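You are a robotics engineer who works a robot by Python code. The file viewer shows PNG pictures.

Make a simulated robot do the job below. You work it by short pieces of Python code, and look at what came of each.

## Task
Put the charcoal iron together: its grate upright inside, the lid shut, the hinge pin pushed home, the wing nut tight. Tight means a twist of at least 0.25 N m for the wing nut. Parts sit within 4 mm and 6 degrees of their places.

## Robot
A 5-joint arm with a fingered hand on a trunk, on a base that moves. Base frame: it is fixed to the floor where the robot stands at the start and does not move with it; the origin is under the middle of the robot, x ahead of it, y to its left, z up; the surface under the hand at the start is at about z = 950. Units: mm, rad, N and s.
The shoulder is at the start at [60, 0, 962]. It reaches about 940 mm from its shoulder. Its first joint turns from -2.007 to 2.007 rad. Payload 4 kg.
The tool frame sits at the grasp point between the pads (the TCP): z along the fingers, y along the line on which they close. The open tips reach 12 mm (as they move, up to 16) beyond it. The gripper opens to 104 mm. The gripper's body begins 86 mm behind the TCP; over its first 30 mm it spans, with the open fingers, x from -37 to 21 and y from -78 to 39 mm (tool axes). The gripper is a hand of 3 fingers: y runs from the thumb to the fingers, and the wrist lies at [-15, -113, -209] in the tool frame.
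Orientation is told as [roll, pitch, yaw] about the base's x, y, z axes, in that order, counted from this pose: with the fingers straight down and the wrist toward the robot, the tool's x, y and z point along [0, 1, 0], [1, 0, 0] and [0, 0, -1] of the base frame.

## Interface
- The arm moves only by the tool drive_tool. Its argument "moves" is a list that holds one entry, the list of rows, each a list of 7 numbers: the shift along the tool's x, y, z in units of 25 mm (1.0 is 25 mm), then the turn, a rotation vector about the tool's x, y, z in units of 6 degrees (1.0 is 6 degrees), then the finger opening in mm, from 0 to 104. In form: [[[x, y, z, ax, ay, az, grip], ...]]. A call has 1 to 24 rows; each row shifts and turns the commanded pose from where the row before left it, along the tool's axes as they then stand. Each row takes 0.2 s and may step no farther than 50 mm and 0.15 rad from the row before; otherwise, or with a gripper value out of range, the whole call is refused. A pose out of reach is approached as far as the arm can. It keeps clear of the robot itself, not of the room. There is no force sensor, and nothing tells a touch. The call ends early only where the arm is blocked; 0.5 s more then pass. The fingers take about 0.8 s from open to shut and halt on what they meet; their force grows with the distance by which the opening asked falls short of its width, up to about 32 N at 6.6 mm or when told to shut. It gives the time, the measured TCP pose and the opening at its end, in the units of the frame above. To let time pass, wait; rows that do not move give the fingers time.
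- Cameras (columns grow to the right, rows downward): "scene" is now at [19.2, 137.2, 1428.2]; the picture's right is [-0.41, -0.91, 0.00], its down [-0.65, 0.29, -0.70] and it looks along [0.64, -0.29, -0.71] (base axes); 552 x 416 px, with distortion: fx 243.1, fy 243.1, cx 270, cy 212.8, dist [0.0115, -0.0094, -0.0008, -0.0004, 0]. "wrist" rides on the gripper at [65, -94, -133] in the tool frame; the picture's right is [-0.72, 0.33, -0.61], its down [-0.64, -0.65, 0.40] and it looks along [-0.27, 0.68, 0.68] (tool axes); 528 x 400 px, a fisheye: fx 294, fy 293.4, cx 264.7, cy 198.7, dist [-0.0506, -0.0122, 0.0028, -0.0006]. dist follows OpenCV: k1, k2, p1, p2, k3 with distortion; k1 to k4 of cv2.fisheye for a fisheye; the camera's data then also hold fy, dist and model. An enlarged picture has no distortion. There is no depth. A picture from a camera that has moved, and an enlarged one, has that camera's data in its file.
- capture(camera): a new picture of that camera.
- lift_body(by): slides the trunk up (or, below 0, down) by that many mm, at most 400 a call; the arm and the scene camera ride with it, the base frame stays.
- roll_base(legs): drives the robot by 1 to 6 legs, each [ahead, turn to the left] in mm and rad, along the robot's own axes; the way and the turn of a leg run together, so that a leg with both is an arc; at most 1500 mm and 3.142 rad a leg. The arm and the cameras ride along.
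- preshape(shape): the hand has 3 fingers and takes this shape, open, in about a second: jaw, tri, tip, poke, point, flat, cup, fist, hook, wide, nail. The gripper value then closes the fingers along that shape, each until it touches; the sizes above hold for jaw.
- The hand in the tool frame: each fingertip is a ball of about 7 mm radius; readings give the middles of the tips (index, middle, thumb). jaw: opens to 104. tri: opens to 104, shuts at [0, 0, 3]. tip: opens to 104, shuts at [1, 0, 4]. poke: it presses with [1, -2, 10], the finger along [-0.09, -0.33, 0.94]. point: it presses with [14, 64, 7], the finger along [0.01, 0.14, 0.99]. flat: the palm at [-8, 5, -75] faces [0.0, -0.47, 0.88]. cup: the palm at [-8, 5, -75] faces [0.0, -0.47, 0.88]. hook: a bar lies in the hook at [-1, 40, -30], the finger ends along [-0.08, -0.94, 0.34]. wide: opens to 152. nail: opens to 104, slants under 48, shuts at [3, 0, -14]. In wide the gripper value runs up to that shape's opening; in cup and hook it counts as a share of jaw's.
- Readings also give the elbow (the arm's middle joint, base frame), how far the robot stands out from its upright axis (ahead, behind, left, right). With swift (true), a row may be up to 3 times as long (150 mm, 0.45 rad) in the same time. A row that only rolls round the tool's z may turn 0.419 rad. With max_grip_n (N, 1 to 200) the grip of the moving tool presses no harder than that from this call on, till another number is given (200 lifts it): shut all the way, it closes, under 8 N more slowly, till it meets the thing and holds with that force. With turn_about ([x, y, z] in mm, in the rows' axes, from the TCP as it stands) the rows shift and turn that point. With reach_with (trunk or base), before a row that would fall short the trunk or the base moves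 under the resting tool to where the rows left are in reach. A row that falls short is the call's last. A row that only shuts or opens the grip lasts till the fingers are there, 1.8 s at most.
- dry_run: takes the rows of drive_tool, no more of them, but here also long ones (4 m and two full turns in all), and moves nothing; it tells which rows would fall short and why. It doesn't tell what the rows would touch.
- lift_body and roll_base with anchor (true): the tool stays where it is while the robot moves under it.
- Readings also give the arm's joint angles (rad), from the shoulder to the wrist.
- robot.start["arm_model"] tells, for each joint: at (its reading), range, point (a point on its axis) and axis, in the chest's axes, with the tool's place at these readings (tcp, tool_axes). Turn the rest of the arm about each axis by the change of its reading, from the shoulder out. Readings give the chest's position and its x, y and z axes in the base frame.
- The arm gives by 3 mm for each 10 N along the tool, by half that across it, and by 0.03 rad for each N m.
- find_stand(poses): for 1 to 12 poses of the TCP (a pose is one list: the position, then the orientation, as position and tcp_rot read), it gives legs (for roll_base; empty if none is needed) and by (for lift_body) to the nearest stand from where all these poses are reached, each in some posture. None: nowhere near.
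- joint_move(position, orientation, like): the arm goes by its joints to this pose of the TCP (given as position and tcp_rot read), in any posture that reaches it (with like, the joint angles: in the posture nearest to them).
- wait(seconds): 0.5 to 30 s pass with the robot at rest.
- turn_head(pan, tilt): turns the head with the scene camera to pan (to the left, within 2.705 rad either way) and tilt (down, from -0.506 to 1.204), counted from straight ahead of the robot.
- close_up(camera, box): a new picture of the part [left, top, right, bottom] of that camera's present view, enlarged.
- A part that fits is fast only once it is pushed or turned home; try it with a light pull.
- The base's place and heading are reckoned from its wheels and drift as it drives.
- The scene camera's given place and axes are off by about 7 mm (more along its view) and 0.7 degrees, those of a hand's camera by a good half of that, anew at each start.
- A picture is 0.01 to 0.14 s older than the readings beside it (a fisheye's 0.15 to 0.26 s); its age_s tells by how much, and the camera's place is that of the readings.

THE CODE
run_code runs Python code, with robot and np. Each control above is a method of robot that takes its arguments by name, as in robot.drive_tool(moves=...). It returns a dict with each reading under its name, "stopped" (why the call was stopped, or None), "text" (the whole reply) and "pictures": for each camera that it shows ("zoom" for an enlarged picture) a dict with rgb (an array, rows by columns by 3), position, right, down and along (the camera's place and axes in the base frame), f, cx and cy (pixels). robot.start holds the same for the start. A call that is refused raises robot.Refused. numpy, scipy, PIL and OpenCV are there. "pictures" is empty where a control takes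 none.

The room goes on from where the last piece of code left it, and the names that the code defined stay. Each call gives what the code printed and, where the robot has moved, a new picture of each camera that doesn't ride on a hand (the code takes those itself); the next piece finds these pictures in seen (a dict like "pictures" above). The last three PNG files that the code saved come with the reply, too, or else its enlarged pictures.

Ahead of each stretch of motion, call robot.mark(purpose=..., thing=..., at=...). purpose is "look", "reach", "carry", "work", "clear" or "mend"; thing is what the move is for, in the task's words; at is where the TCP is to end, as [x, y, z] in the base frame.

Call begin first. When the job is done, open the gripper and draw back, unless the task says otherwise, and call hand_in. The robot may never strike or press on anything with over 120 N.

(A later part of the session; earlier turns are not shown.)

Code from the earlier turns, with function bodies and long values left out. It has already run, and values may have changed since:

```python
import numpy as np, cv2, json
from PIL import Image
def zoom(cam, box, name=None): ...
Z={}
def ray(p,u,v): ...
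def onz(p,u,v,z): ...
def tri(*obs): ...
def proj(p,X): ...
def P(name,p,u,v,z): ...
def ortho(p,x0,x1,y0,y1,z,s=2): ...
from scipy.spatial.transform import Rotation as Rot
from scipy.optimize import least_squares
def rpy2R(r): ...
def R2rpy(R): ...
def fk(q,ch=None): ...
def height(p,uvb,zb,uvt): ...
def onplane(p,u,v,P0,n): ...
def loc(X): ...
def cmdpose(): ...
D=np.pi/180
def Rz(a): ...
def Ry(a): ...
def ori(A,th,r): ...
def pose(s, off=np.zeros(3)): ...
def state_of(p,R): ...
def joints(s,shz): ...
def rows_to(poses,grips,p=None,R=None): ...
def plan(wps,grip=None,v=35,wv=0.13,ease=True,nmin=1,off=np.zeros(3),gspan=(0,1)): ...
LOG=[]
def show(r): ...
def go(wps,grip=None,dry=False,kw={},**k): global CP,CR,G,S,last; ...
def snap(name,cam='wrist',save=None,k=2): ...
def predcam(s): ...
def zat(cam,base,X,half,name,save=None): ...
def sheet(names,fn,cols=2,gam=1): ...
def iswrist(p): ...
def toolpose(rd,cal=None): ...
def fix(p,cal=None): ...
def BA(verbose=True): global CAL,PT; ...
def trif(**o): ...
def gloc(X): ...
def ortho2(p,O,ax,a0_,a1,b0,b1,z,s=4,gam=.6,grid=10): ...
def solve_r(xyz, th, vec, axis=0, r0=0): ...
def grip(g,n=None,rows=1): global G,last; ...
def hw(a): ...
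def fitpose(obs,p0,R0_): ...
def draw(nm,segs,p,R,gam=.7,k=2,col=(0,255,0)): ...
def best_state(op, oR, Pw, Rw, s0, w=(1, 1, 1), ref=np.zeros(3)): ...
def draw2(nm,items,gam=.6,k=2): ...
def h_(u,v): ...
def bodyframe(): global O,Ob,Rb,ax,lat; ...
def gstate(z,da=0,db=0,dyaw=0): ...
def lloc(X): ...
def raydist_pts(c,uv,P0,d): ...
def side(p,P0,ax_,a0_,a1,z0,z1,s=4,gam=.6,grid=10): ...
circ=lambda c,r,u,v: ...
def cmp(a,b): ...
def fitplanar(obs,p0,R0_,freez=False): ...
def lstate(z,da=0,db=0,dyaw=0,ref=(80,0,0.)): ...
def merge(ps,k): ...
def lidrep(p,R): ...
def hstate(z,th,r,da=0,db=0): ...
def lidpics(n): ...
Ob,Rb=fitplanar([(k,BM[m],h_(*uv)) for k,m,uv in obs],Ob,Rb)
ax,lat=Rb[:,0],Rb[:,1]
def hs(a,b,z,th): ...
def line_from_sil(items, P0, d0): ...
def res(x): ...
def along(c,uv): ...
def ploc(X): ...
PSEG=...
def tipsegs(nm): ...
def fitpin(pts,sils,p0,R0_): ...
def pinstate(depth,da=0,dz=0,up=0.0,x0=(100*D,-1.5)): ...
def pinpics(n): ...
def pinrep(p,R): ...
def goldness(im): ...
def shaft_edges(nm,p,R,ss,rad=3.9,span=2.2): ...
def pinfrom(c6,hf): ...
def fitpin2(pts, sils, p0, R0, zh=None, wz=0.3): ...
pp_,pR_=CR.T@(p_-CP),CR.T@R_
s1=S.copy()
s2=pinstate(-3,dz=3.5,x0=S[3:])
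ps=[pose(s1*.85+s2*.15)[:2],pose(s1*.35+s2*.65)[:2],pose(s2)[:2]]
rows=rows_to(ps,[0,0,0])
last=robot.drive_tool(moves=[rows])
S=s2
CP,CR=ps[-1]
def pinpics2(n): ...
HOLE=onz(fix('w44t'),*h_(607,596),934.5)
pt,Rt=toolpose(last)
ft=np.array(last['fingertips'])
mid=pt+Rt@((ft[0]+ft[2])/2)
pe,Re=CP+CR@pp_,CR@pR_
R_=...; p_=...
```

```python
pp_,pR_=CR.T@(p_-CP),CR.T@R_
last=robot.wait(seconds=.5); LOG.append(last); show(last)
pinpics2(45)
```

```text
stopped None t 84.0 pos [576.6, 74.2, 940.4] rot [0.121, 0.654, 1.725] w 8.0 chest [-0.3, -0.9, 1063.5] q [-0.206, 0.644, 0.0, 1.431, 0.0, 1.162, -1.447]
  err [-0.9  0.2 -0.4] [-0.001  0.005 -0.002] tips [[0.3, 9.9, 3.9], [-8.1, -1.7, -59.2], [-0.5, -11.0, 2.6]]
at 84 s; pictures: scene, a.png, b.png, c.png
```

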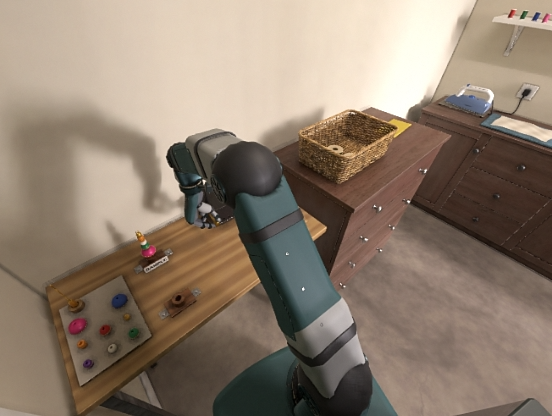

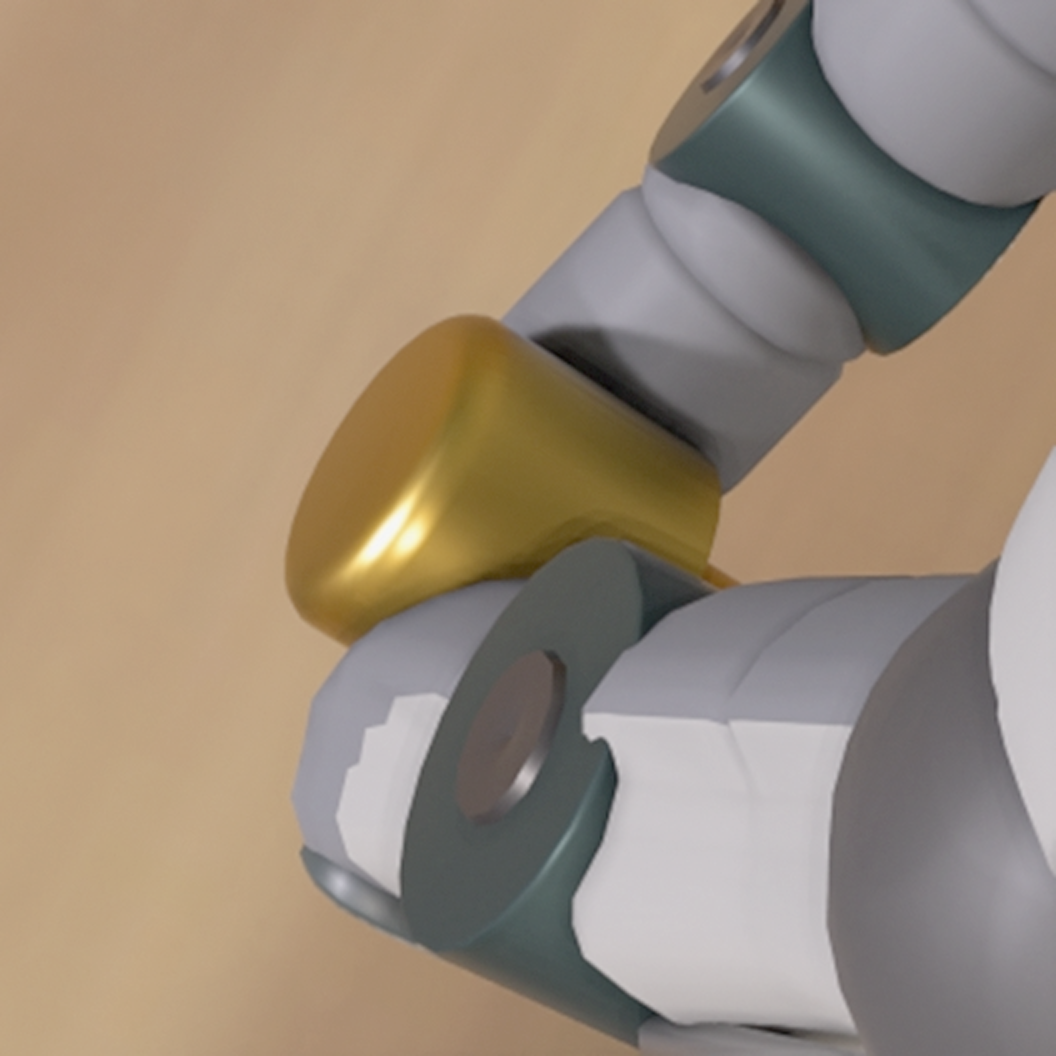

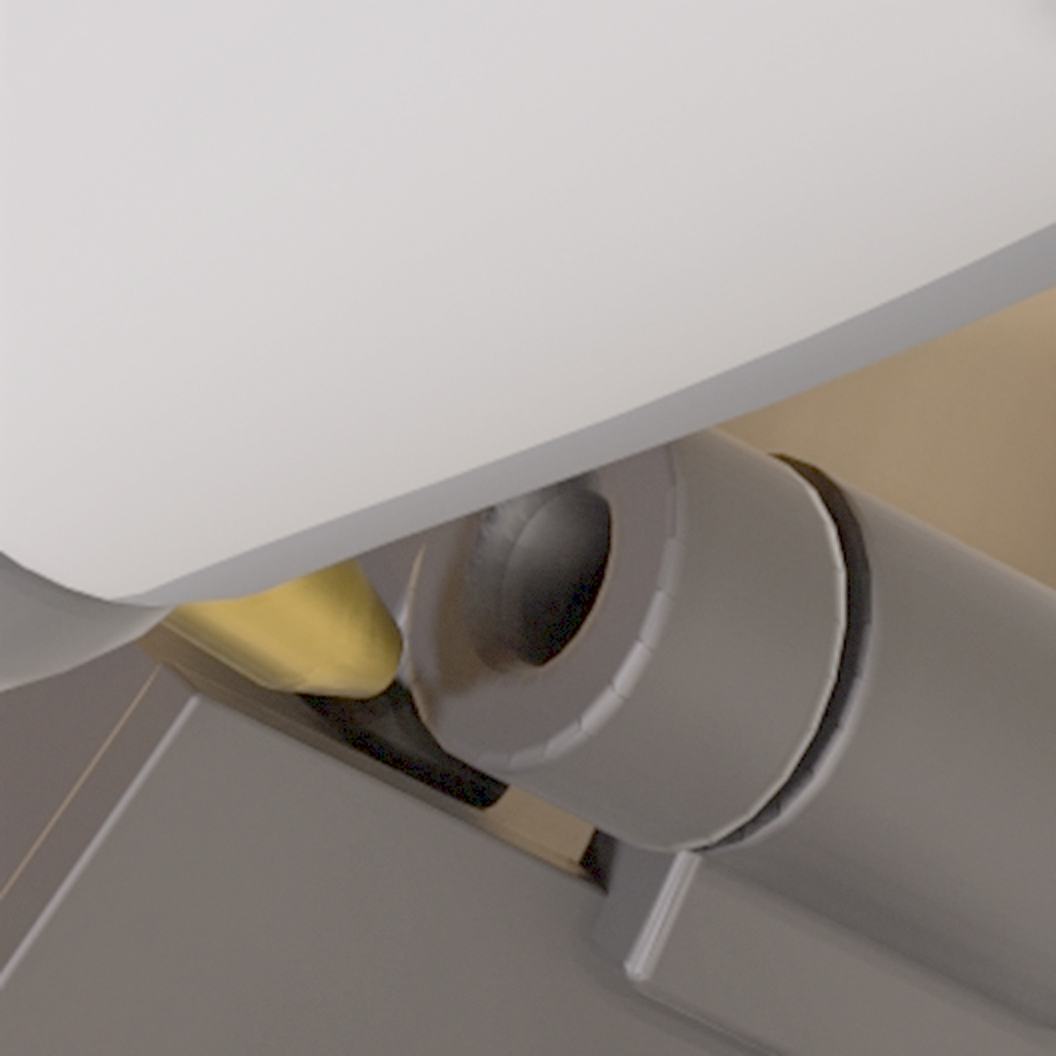

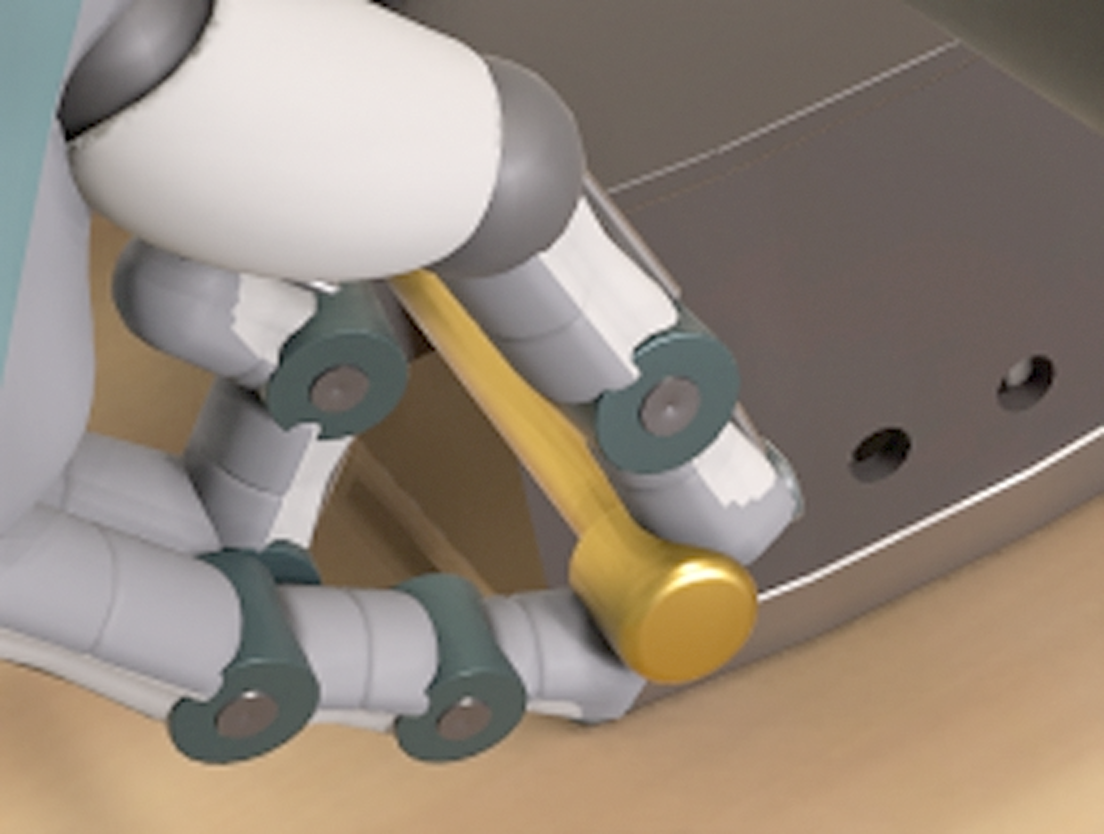

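```python
HOLE=onz(fix('w45t'),*h_(544,563),934.5); print(HOLE,Rb.T@(HOLE-Ob))
pt,Rt=toolpose(last); ft=np.array(last['fingertips']); mid=pt+Rt@((ft[0]+ft[2])/2); print('mid',Rb.T@(mid-HOLE))
pe,Re=CP+CR@pp_,CR@pR_
p_,R_=fitpin2([('w45t',6,(319,614),1),('w45h',80,(378,465),1)],
  [('w45t',3.8,(200,630)),('w45h',8,(530,338)),('w45h',8,(700,455)),('w45h',3.8,(725,576))],pe,Re,zh=mid[2]+1)
pinrep(p_,R_)
# pin direction in the tool frame, picture by picture, from the ray to the cone's start and a fixed pivot
def intool(nm,uv):
    c=fix(nm); pt,Rt=toolpose(c['rd']); o,d=ray(c,*h_(*uv)); return Rt.T@(o-pt),Rt.T@d
piv=Rt.T@(p_+R_[:,0]*70-pt); print('pivot',piv)
def dirfrom(nm,uv,L,pv):
    o,d=intool(nm,uv); bq=(o-pv)@d; t=-bq+np.sqrt(bq*bq-(o-pv)@(o-pv)+L*L); v=(o+t*d-pv)/L; return v
for nm,uv,L in (('w43z',(467,384),64),('w44t',(421,584),64),('w45t',(319,614),64),('w43z',(550,430),68.7),('w44t',(492,632),68.7),('w45t',(388,662),68.7)):
    v=dirfrom(nm,uv,L,piv); print(nm,v.round(3),'about y',np.degrees(np.arctan2(v[2],-v[0])).round(2),'y',np.degrees(np.arcsin(v[1])).round(2))
for nm,fn in (('w45h','a.png'),('w45t','b.png'),('s45','c.png')): Image.fromarray(draw2(nm,[(PSEG,p_,R_,(0,255,0)),([circ(HOLE+1.2*lat,4.25,ax,[0,0,1]),circ(HOLE,9.3,ax,[0,0,1])],np.zeros(3),np.eye(3),(0,255,255))],gam=.6)).save(fn)
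```

```text
[645.387  92.407 934.5  ] [-13.046 -30.131 935.475]
mid [  0.069 -71.738   3.664]
res [ 0.1 -0.1  0.1 -0.1 -0.2  0.3 -0.1  0.   0.   0.   0. ] scene shift [0. 0.]
tip [ 7.147 -4.056  0.177] head [  0.178 -76.567   4.928] dir [ 0.095  0.993 -0.065] head in tool [ 4.7   -1.925  3.292]
pivot [ 1.721 -1.71   3.012]
w43z [-0.977  0.134 -0.164] about y -9.53 y 7.71
w44t [-0.984  0.105 -0.145] about y -8.37 y 6.01
w45t [-0.993  0.07  -0.093] about y -5.35 y 4.0
w43z [-0.977  0.127 -0.17 ] about y -9.85 y 7.3
w44t [-0.985  0.101 -0.14 ] about y -8.08 y 5.79
w45t [-0.994  0.068 -0.09 ] about y -5.16 y 3.9
at 84 s; pictures: a.png, b.png, c.png
```

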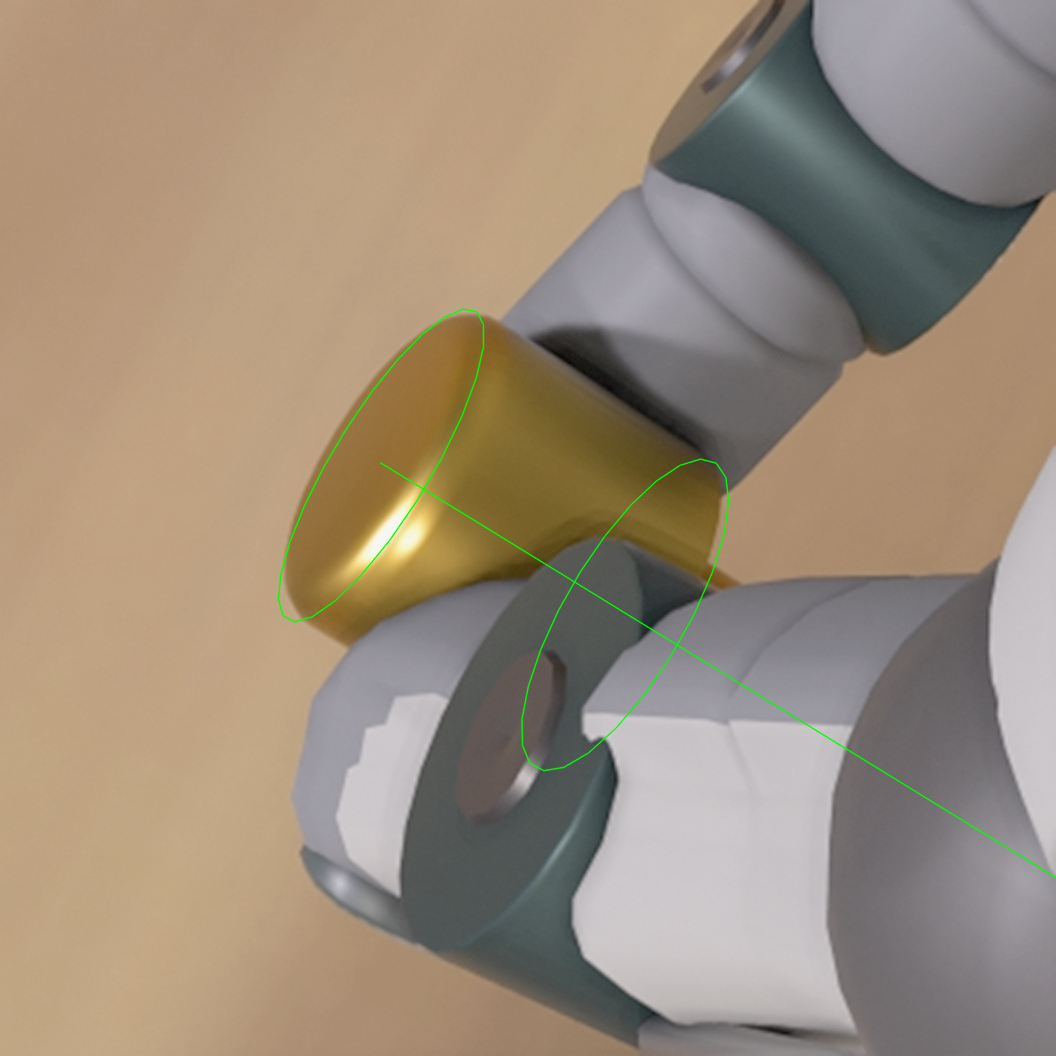

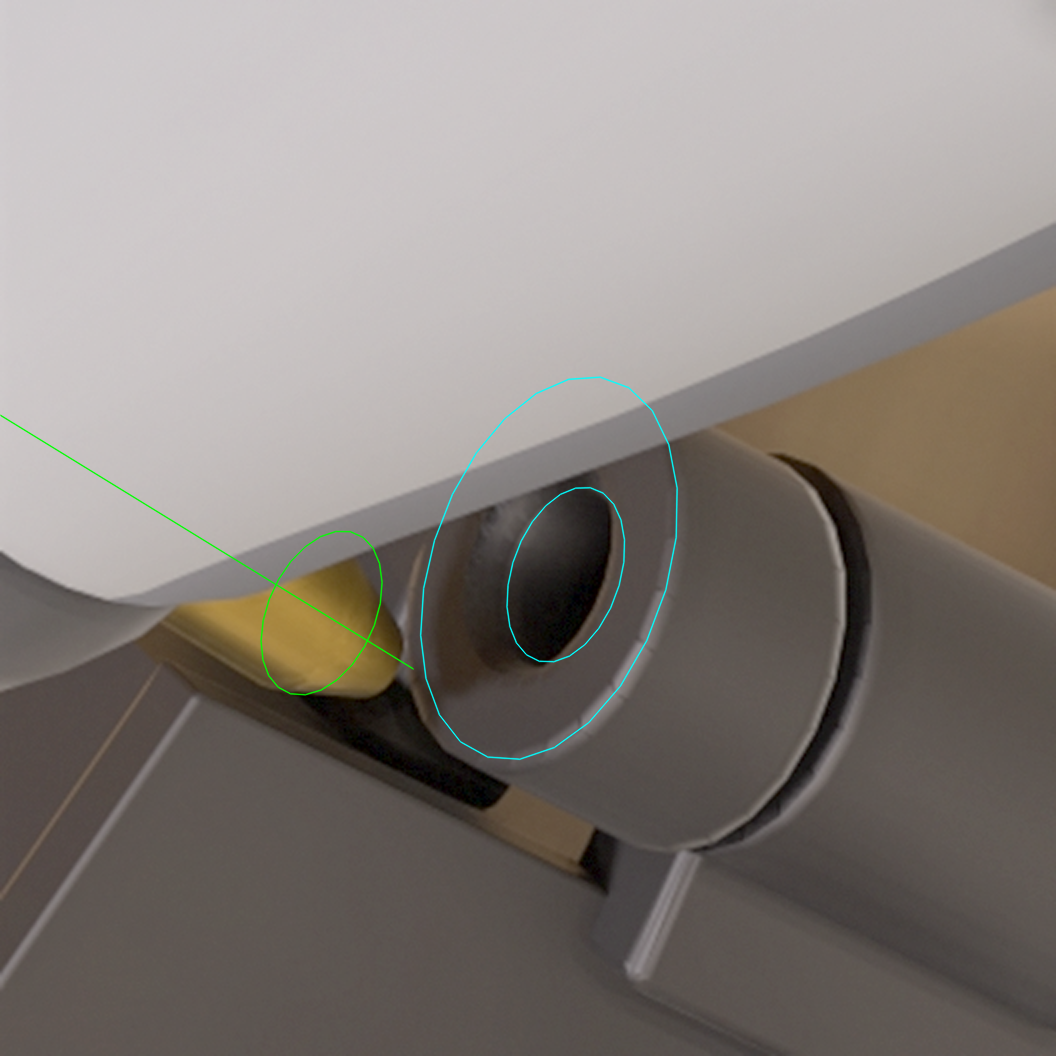

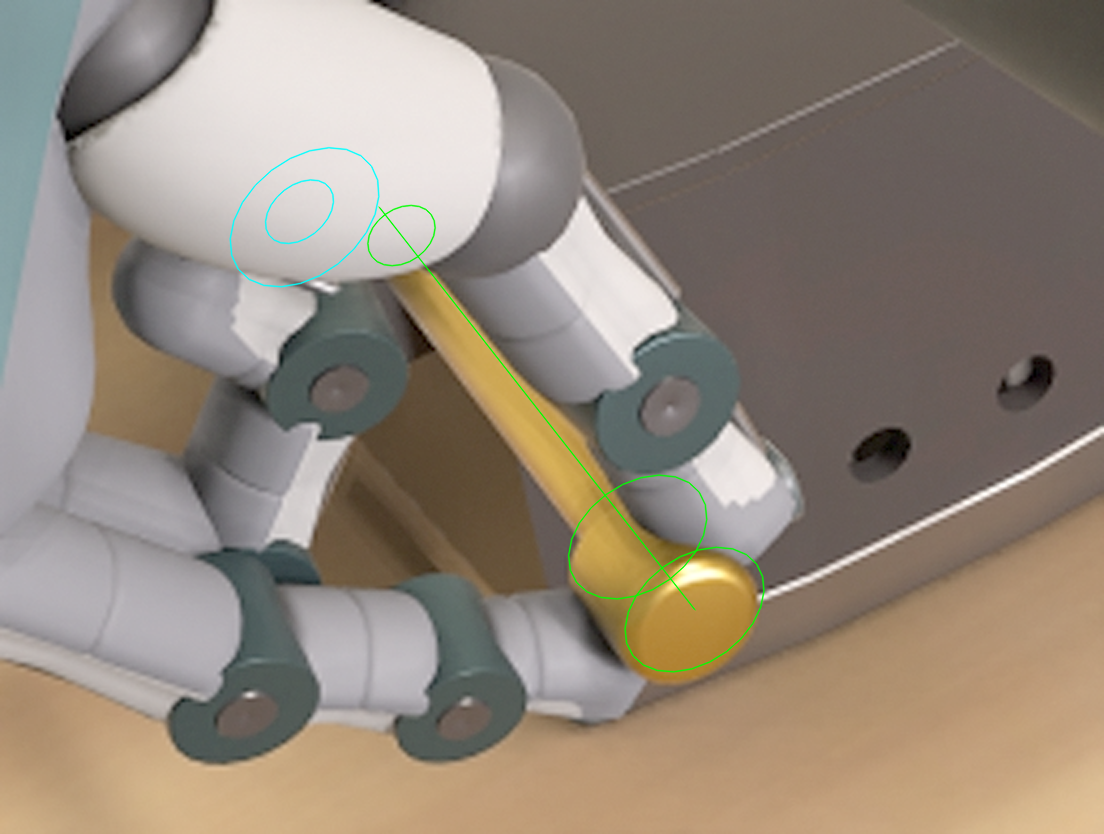

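```python
pp_,pR_=CR.T@(p_-CP),CR.T@R_
s2=pinstate(-3,da=-3,dz=3.5,x0=S[3:]); 
# keep the head on the hinge axis: aim the pin from there to the lead point
def pinaim(tip,head,x0=None):
    d=np.array(tip,float)-np.array(head,float); d=Rb@d/np.linalg.norm(d); X=HOLE+Rb@np.array(tip,float)
    s=least_squares(lambda x: pose([*X,*x],pp_)[1]@pR_[:,0]+d,S[3:] if x0 is None else x0); p,R,A=pose([*X,*s.x],pp_); return np.r_[p,s.x]
s2=pinaim([-3,-3,3.5],[0,-76,3]); print(S,s2,joints(s2,1063))
robot.mark(purpose='mend',thing='hinge pin',at=[float(v) for v in s2[:3]])
ps=[pose(S*.5+s2*.5)[:2],pose(s2)[:2],pose(s2)[:2]]
rows=rows_to(ps,[0,0,0]); print(np.round(rows,2))
last=robot.drive_tool(moves=[rows]); LOG.append(last); S=s2; CP,CR=ps[-1]; show(last)
pinpics2(46)
```

```text
[577.498  74.009 940.755   1.662  -1.448] [577.389  75.025 939.267   1.59   -1.579] (array([-0.21,  0.58,  1.53,  1.05, -1.58]), 552)
[[-0.    0.03  0.01 -0.03 -0.67 -0.32  0.  ]
 [-0.    0.03  0.01 -0.01 -0.67 -0.31  0.  ]
 [ 0.    0.    0.    0.    0.    0.    0.  ]]
stopped None t 84.8 pos [577.4, 74.5, 939.6] rot [0.026, 0.645, 1.803] w 7.9 chest [-0.1, -0.9, 1063.4] q [-0.213, 0.581, 0.0, 1.536, 0.0, 1.045, -1.576]
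  err [ 0.  -0.5  0.3] [ 0.     0.001 -0.003] tips [[0.3, 9.9, 3.9], [-8.1, -1.7, -59.2], [0.4, -12.6, 2.6]]
at 85 s; pictures: scene, a.png, b.png, c.png
```

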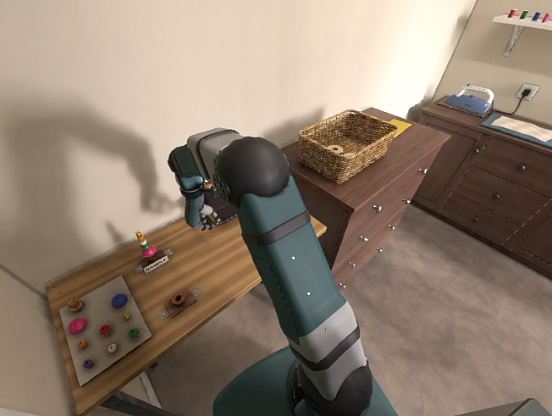

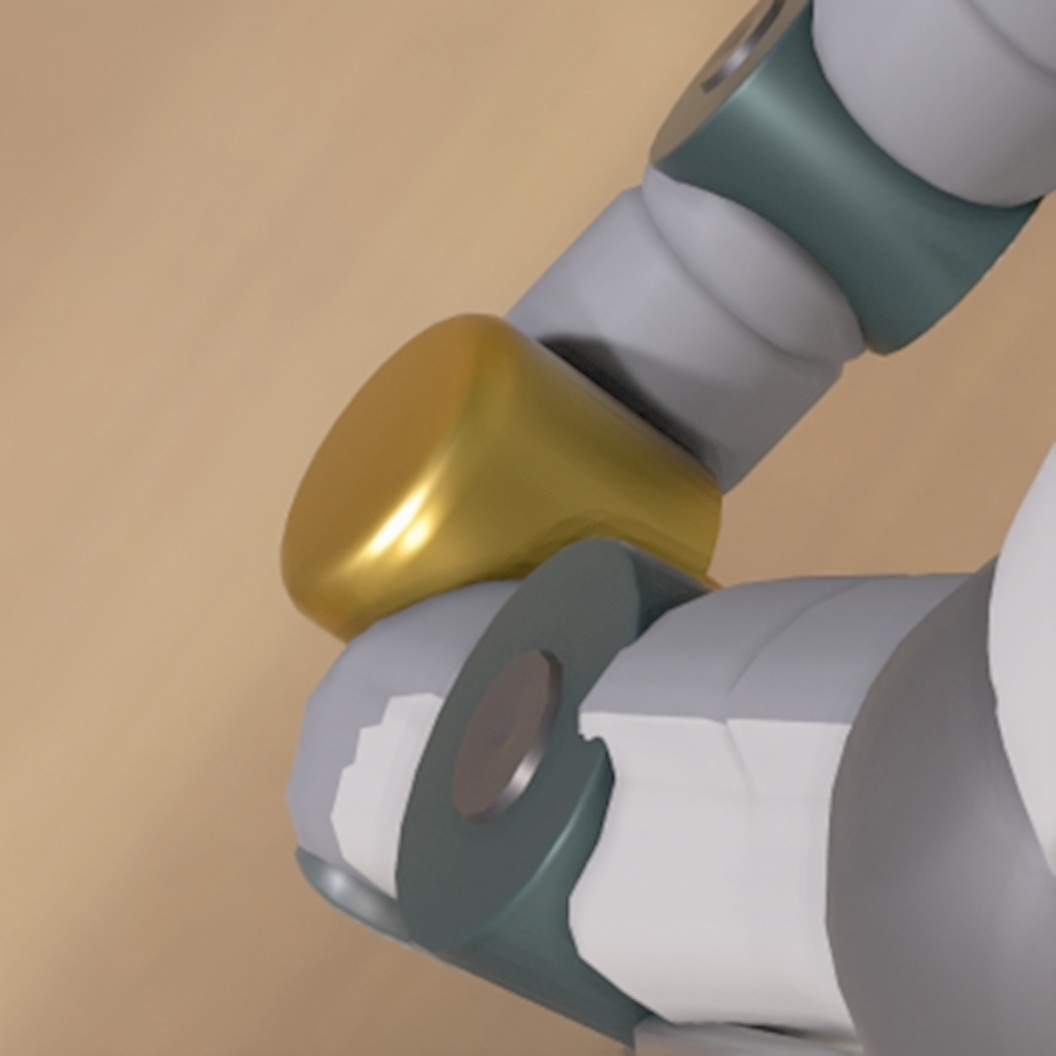

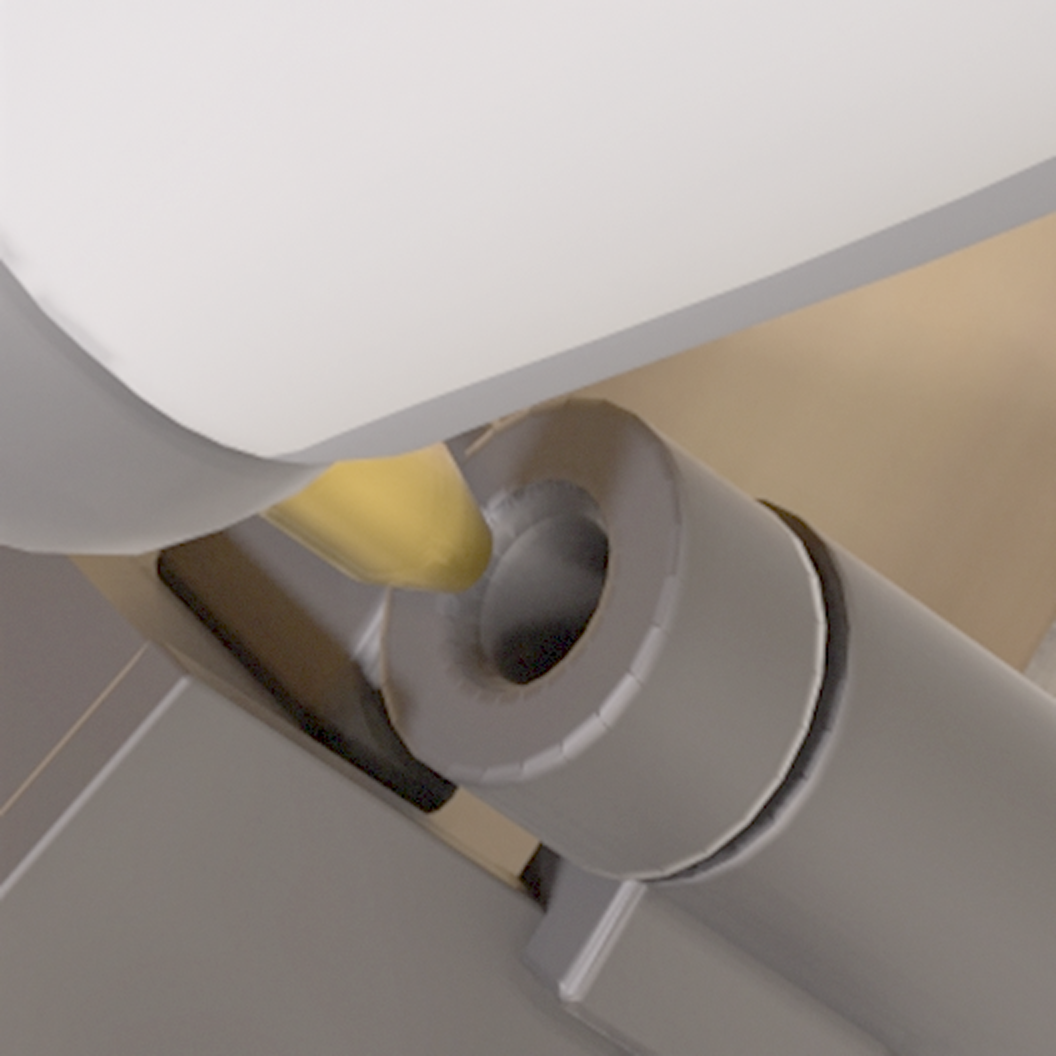

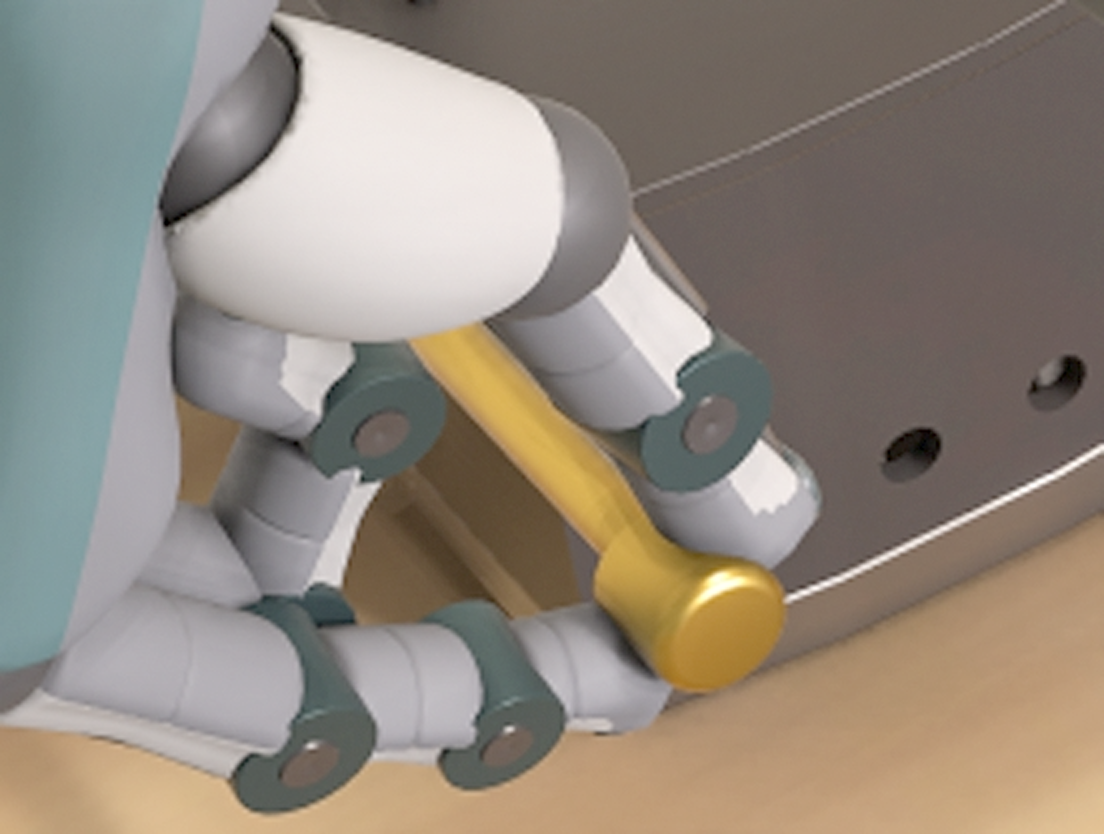

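```python
Hold=HOLE.copy()
HOLE=onz(fix('w46t'),*h_(532,590),934.5); print(HOLE,Rb.T@(HOLE-Ob))
pt,Rt=toolpose(last); ft=np.array(last['fingertips']); mid=pt+Rt@((ft[0]+ft[2])/2); print('mid',Rb.T@(mid-HOLE))
pe,Re=CP+CR@pp_,CR@pR_
for dzh in (5,-3,1):
  p_,R_=fitpin2([('w46t',6,(413,513),1),('w46h',80,(380,458),1),('s46',80,(733,635),1)],
  [('w46t',3.8,(275,522)),('w46h',8,(540,340)),('w46h',8,(700,463)),('w46h',3.8,(712,580)),('s46',3.8,(415,345)),('s46',3.8,(598,548)),('s46',3.8,(485,325)),('s46',3.8,(610,460))],pe,Re,zh=mid[2]+dzh,wz=1)
  pinrep(p_,R_)
print('tip moved in pinch (body axes)',Rb.T@(p_-(pt+Rt@(toolpose(Z['w45']['rd'])[1].T@(pe*0+Hold+Rb@[7.147,-4.056,.177]-toolpose(Z['w45']['rd'])[0])))))
for nm,uv,L in (('w45t',(319,614),64),('w46t',(413,513),64),('w45t',(388,662),68.7),('w46t',(478,565),68.7)):
    v=dirfrom(nm,uv,L,piv); print(nm,v.round(3),'about y',np.degrees(np.arctan2(v[2],-v[0])).round(2),'y',np.degrees(np.arcsin(v[1])).round(2))
print('cam',Rb.T@(fix('w46t')['position']-HOLE))
for nm,fn in (('w46h','a.png'),('w46t','b.png'),('s46','c.png')): Image.fromarray(draw2(nm,[(PSEG,p_,R_,(0,255,0)),([circ(HOLE+1.2*lat,4.25,ax,[0,0,1]),circ(HOLE,9.3,ax,[0,0,1])],np.zeros(3),np.eye(3),(0,255,255))],gam=.6)).save(fn)
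```

```text
[645.309  91.353 934.5  ] [-12.06  -30.509 935.475]
mid [ -0.323 -70.501   3.323]
res [-0.   0.3 -0.  -0.2  0.1 -0.1 -0.1  0.  -0.3  0.  -0.7  0.1  0.1 -0.4 -0.1 -0.  -0.1] scene shift [-0.  -4.1]
tip [ 0.054 -5.24   4.073] head [ -1.042 -78.101   8.442] dir [ 0.015  0.998 -0.06 ] head in tool [ 8.087 -4.21  -0.805]
res [-0.1 -0.   0.2 -0.2 -0.3  0.3  0.2  0.4  0.   0.1 -0.2  0.  -0.3 -0.3  0.   0.  -0. ] scene shift [ 0.5 -0.6]
tip [ 0.163 -2.353  0.335] head [ -0.504 -75.35    0.367] dir [ 0.009  1.    -0.   ] head in tool [5.137 0.344 5.8  ]
res [-0.   0.1  0.1 -0.2 -0.1  0.1  0.1  0.2 -0.1  0.  -0.5  0.1 -0.1 -0.4 -0.   0.  -0. ] scene shift [ 0.2 -2.4]
tip [ 0.11  -3.768  2.155] head [ -0.775 -76.727   4.407] dir [ 0.012  0.999 -0.031] head in tool [ 6.614 -1.933  2.494]
tip moved in pinch (body axes) [ 3.174 -1.838 -2.371]
w45t [-0.993  0.07  -0.093] about y -5.35 y 4.0
w46t [-0.997  0.077 -0.009] about y -0.54 y 4.44
w45t [-0.994  0.068 -0.09 ] about y -5.16 y 3.9
w46t [-0.997  0.072 -0.01 ] about y -0.55 y 4.12
cam [ -13.434 -132.564  166.636]
at 85 s; pictures: a.png, b.png, c.png
```

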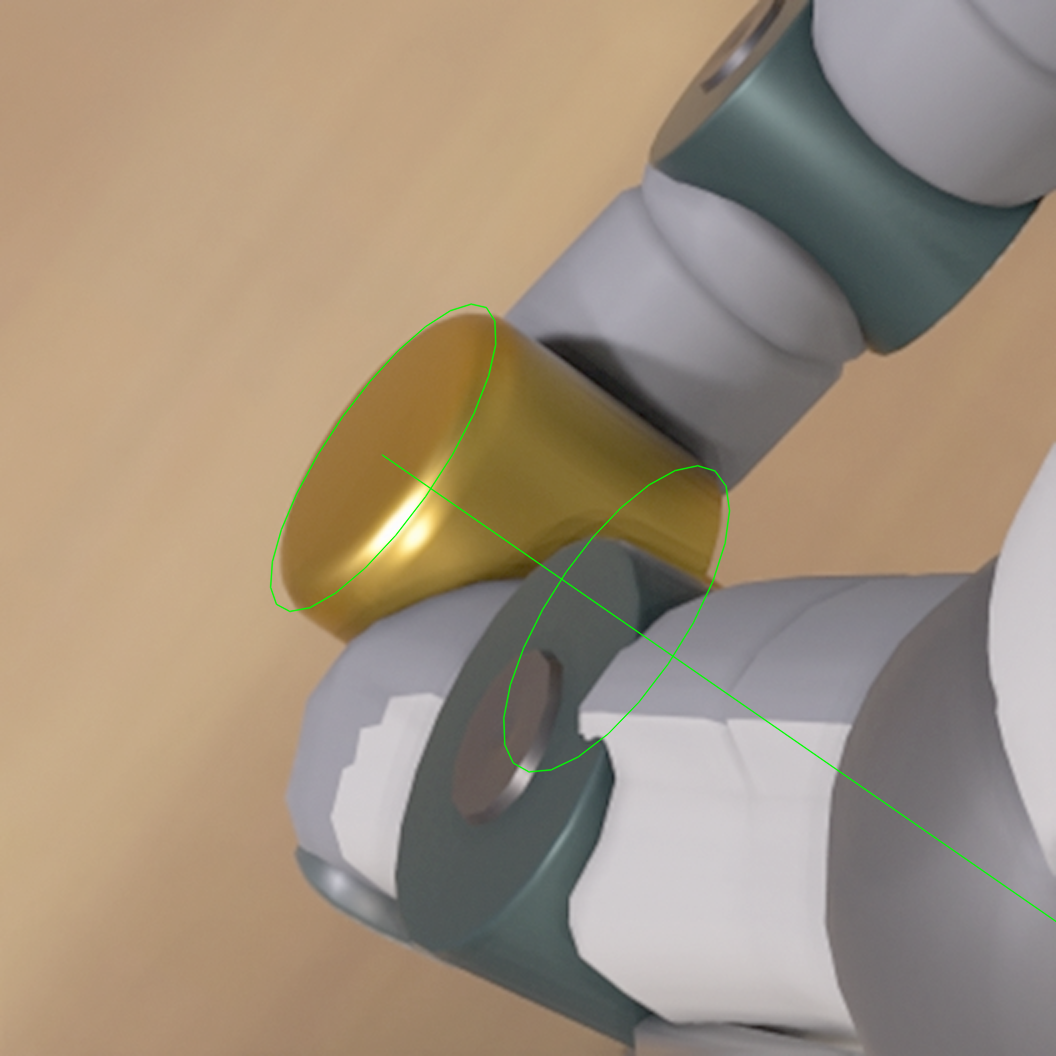

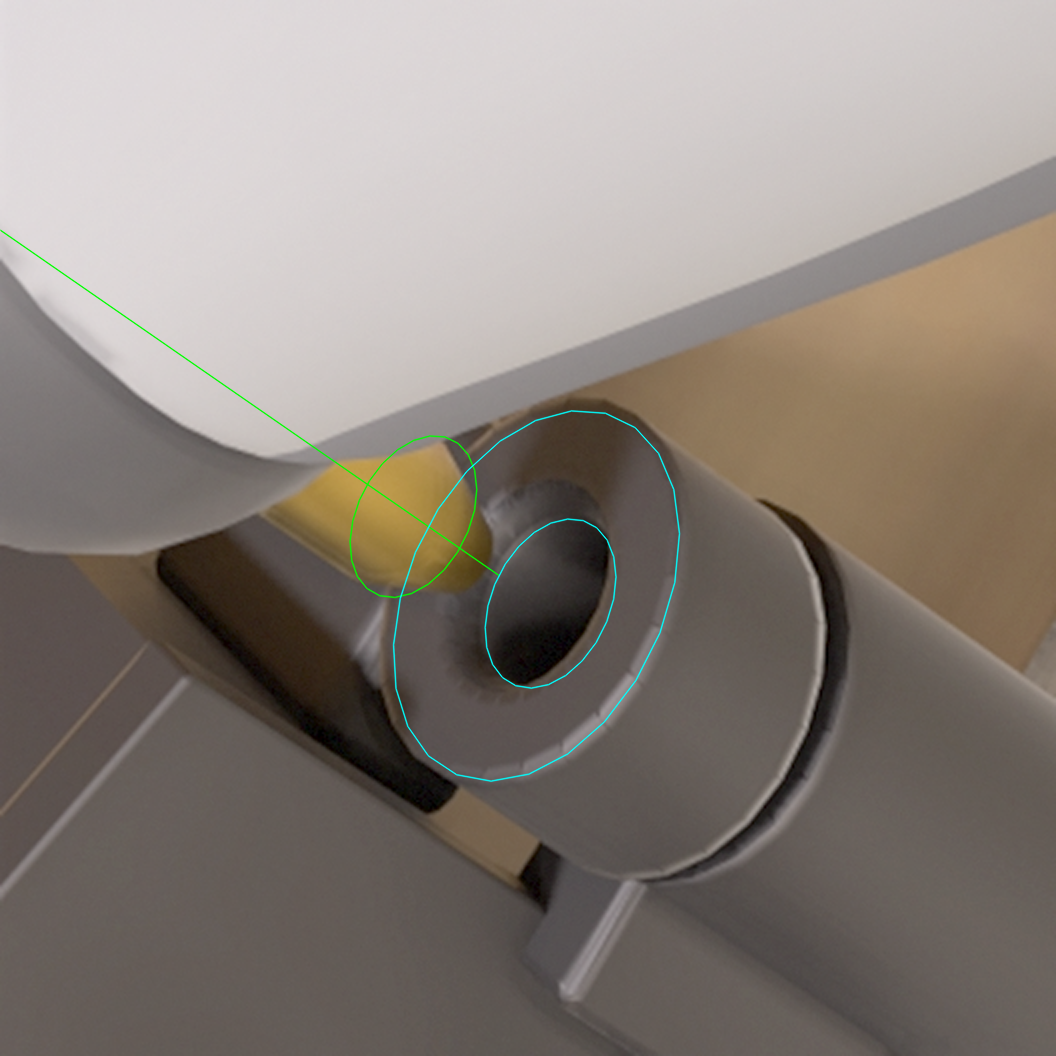

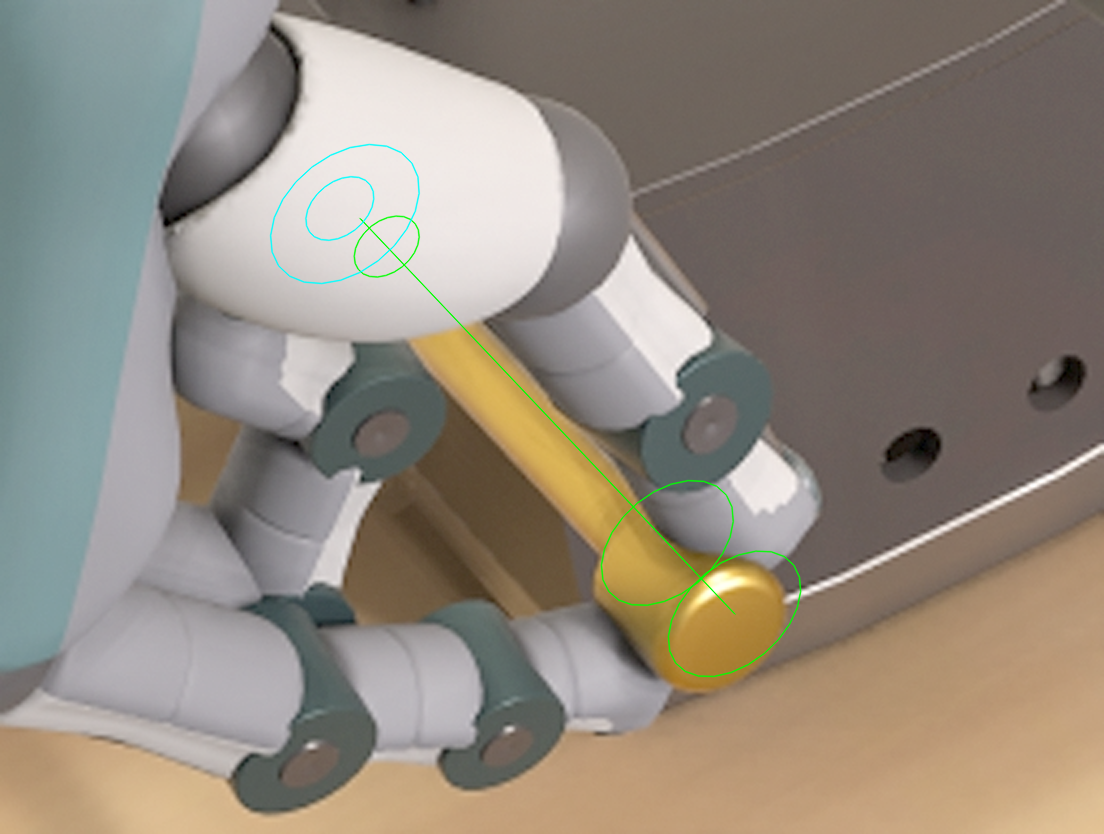

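```python
p_,R_=fitpin2([('w46t',6,(413,513),1),('w46h',80,(380,458),1),('s46',80,(733,635),1)],
  [('w46t',3.8,(275,522)),('w46h',8,(540,340)),('w46h',8,(700,463)),('w46h',3.8,(712,580)),('s46',3.8,(415,345)),('s46',3.8,(598,548)),('s46',3.8,(485,325)),('s46',3.8,(610,460))],pe,Re,zh=mid[2]-2,wz=1)
pinrep(p_,R_); pp_,pR_=CR.T@(p_-CP),CR.T@R_
ss=[pinaim(t,[-.5,t[1]-73,1.4]) for t in ([-2.7,.5,5.5],[-3.6,3.5,3.4],[-4.1,6.6,3.4])]
print(S); print(np.array(ss))
robot.mark(purpose='carry',thing='hinge pin',at=[float(v) for v in ss[-1][:3]])
ps=[pose(s)[:2] for s in ss+[ss[-1]]]
rows=rows_to(ps,[0]*4); print(np.round(rows,2))
last=robot.drive_tool(moves=[rows]); LOG.append(last); S=ss[-1]; CP,CR=ps[-1]; show(last)
pinpics2(47)
```

```text
res [-0.1  0.   0.2 -0.2 -0.2  0.2  0.2  0.3 -0.   0.1 -0.3  0.  -0.2 -0.3  0.   0.  -0. ] scene shift [ 0.4 -1. ]
tip [ 0.15  -2.701  0.78 ] head [ -0.572 -75.695   1.378] dir [ 0.01   1.    -0.008] head in tool [ 5.507 -0.225  4.972]
[577.389  75.025 939.267   1.59   -1.579]
[[580.19   76.053 939.65    1.526  -1.617]
 [583.052  76.975 939.489   1.554  -1.629]
 [586.009  77.902 939.489   1.554  -1.635]]
[[-0.12  0.   -0.02  0.02 -0.72  0.07  0.  ]
 [-0.12  0.01  0.01 -0.01  0.15 -0.26  0.  ]
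 [-0.12  0.   -0.   -0.   -0.04 -0.05  0.  ]
 [ 0.    0.    0.    0.    0.    0.    0.  ]]
stopped None t 85.9 pos [585.8, 78.0, 939.8] rot [-0.026, 0.646, 1.836] w 7.9 chest [-0.2, -0.8, 1063.5] q [-0.218, 0.572, 0.0, 1.546, 0.0, 1.002, -1.634]
  err [-0.2  0.1  0.3] [ 0.002 -0.004  0.002] tips [[0.3, 9.9, 3.9], [-8.1, -1.7, -59.2], [0.4, -12.6, 2.6]]
at 86 s; pictures: scene, a.png, b.png, c.png
```

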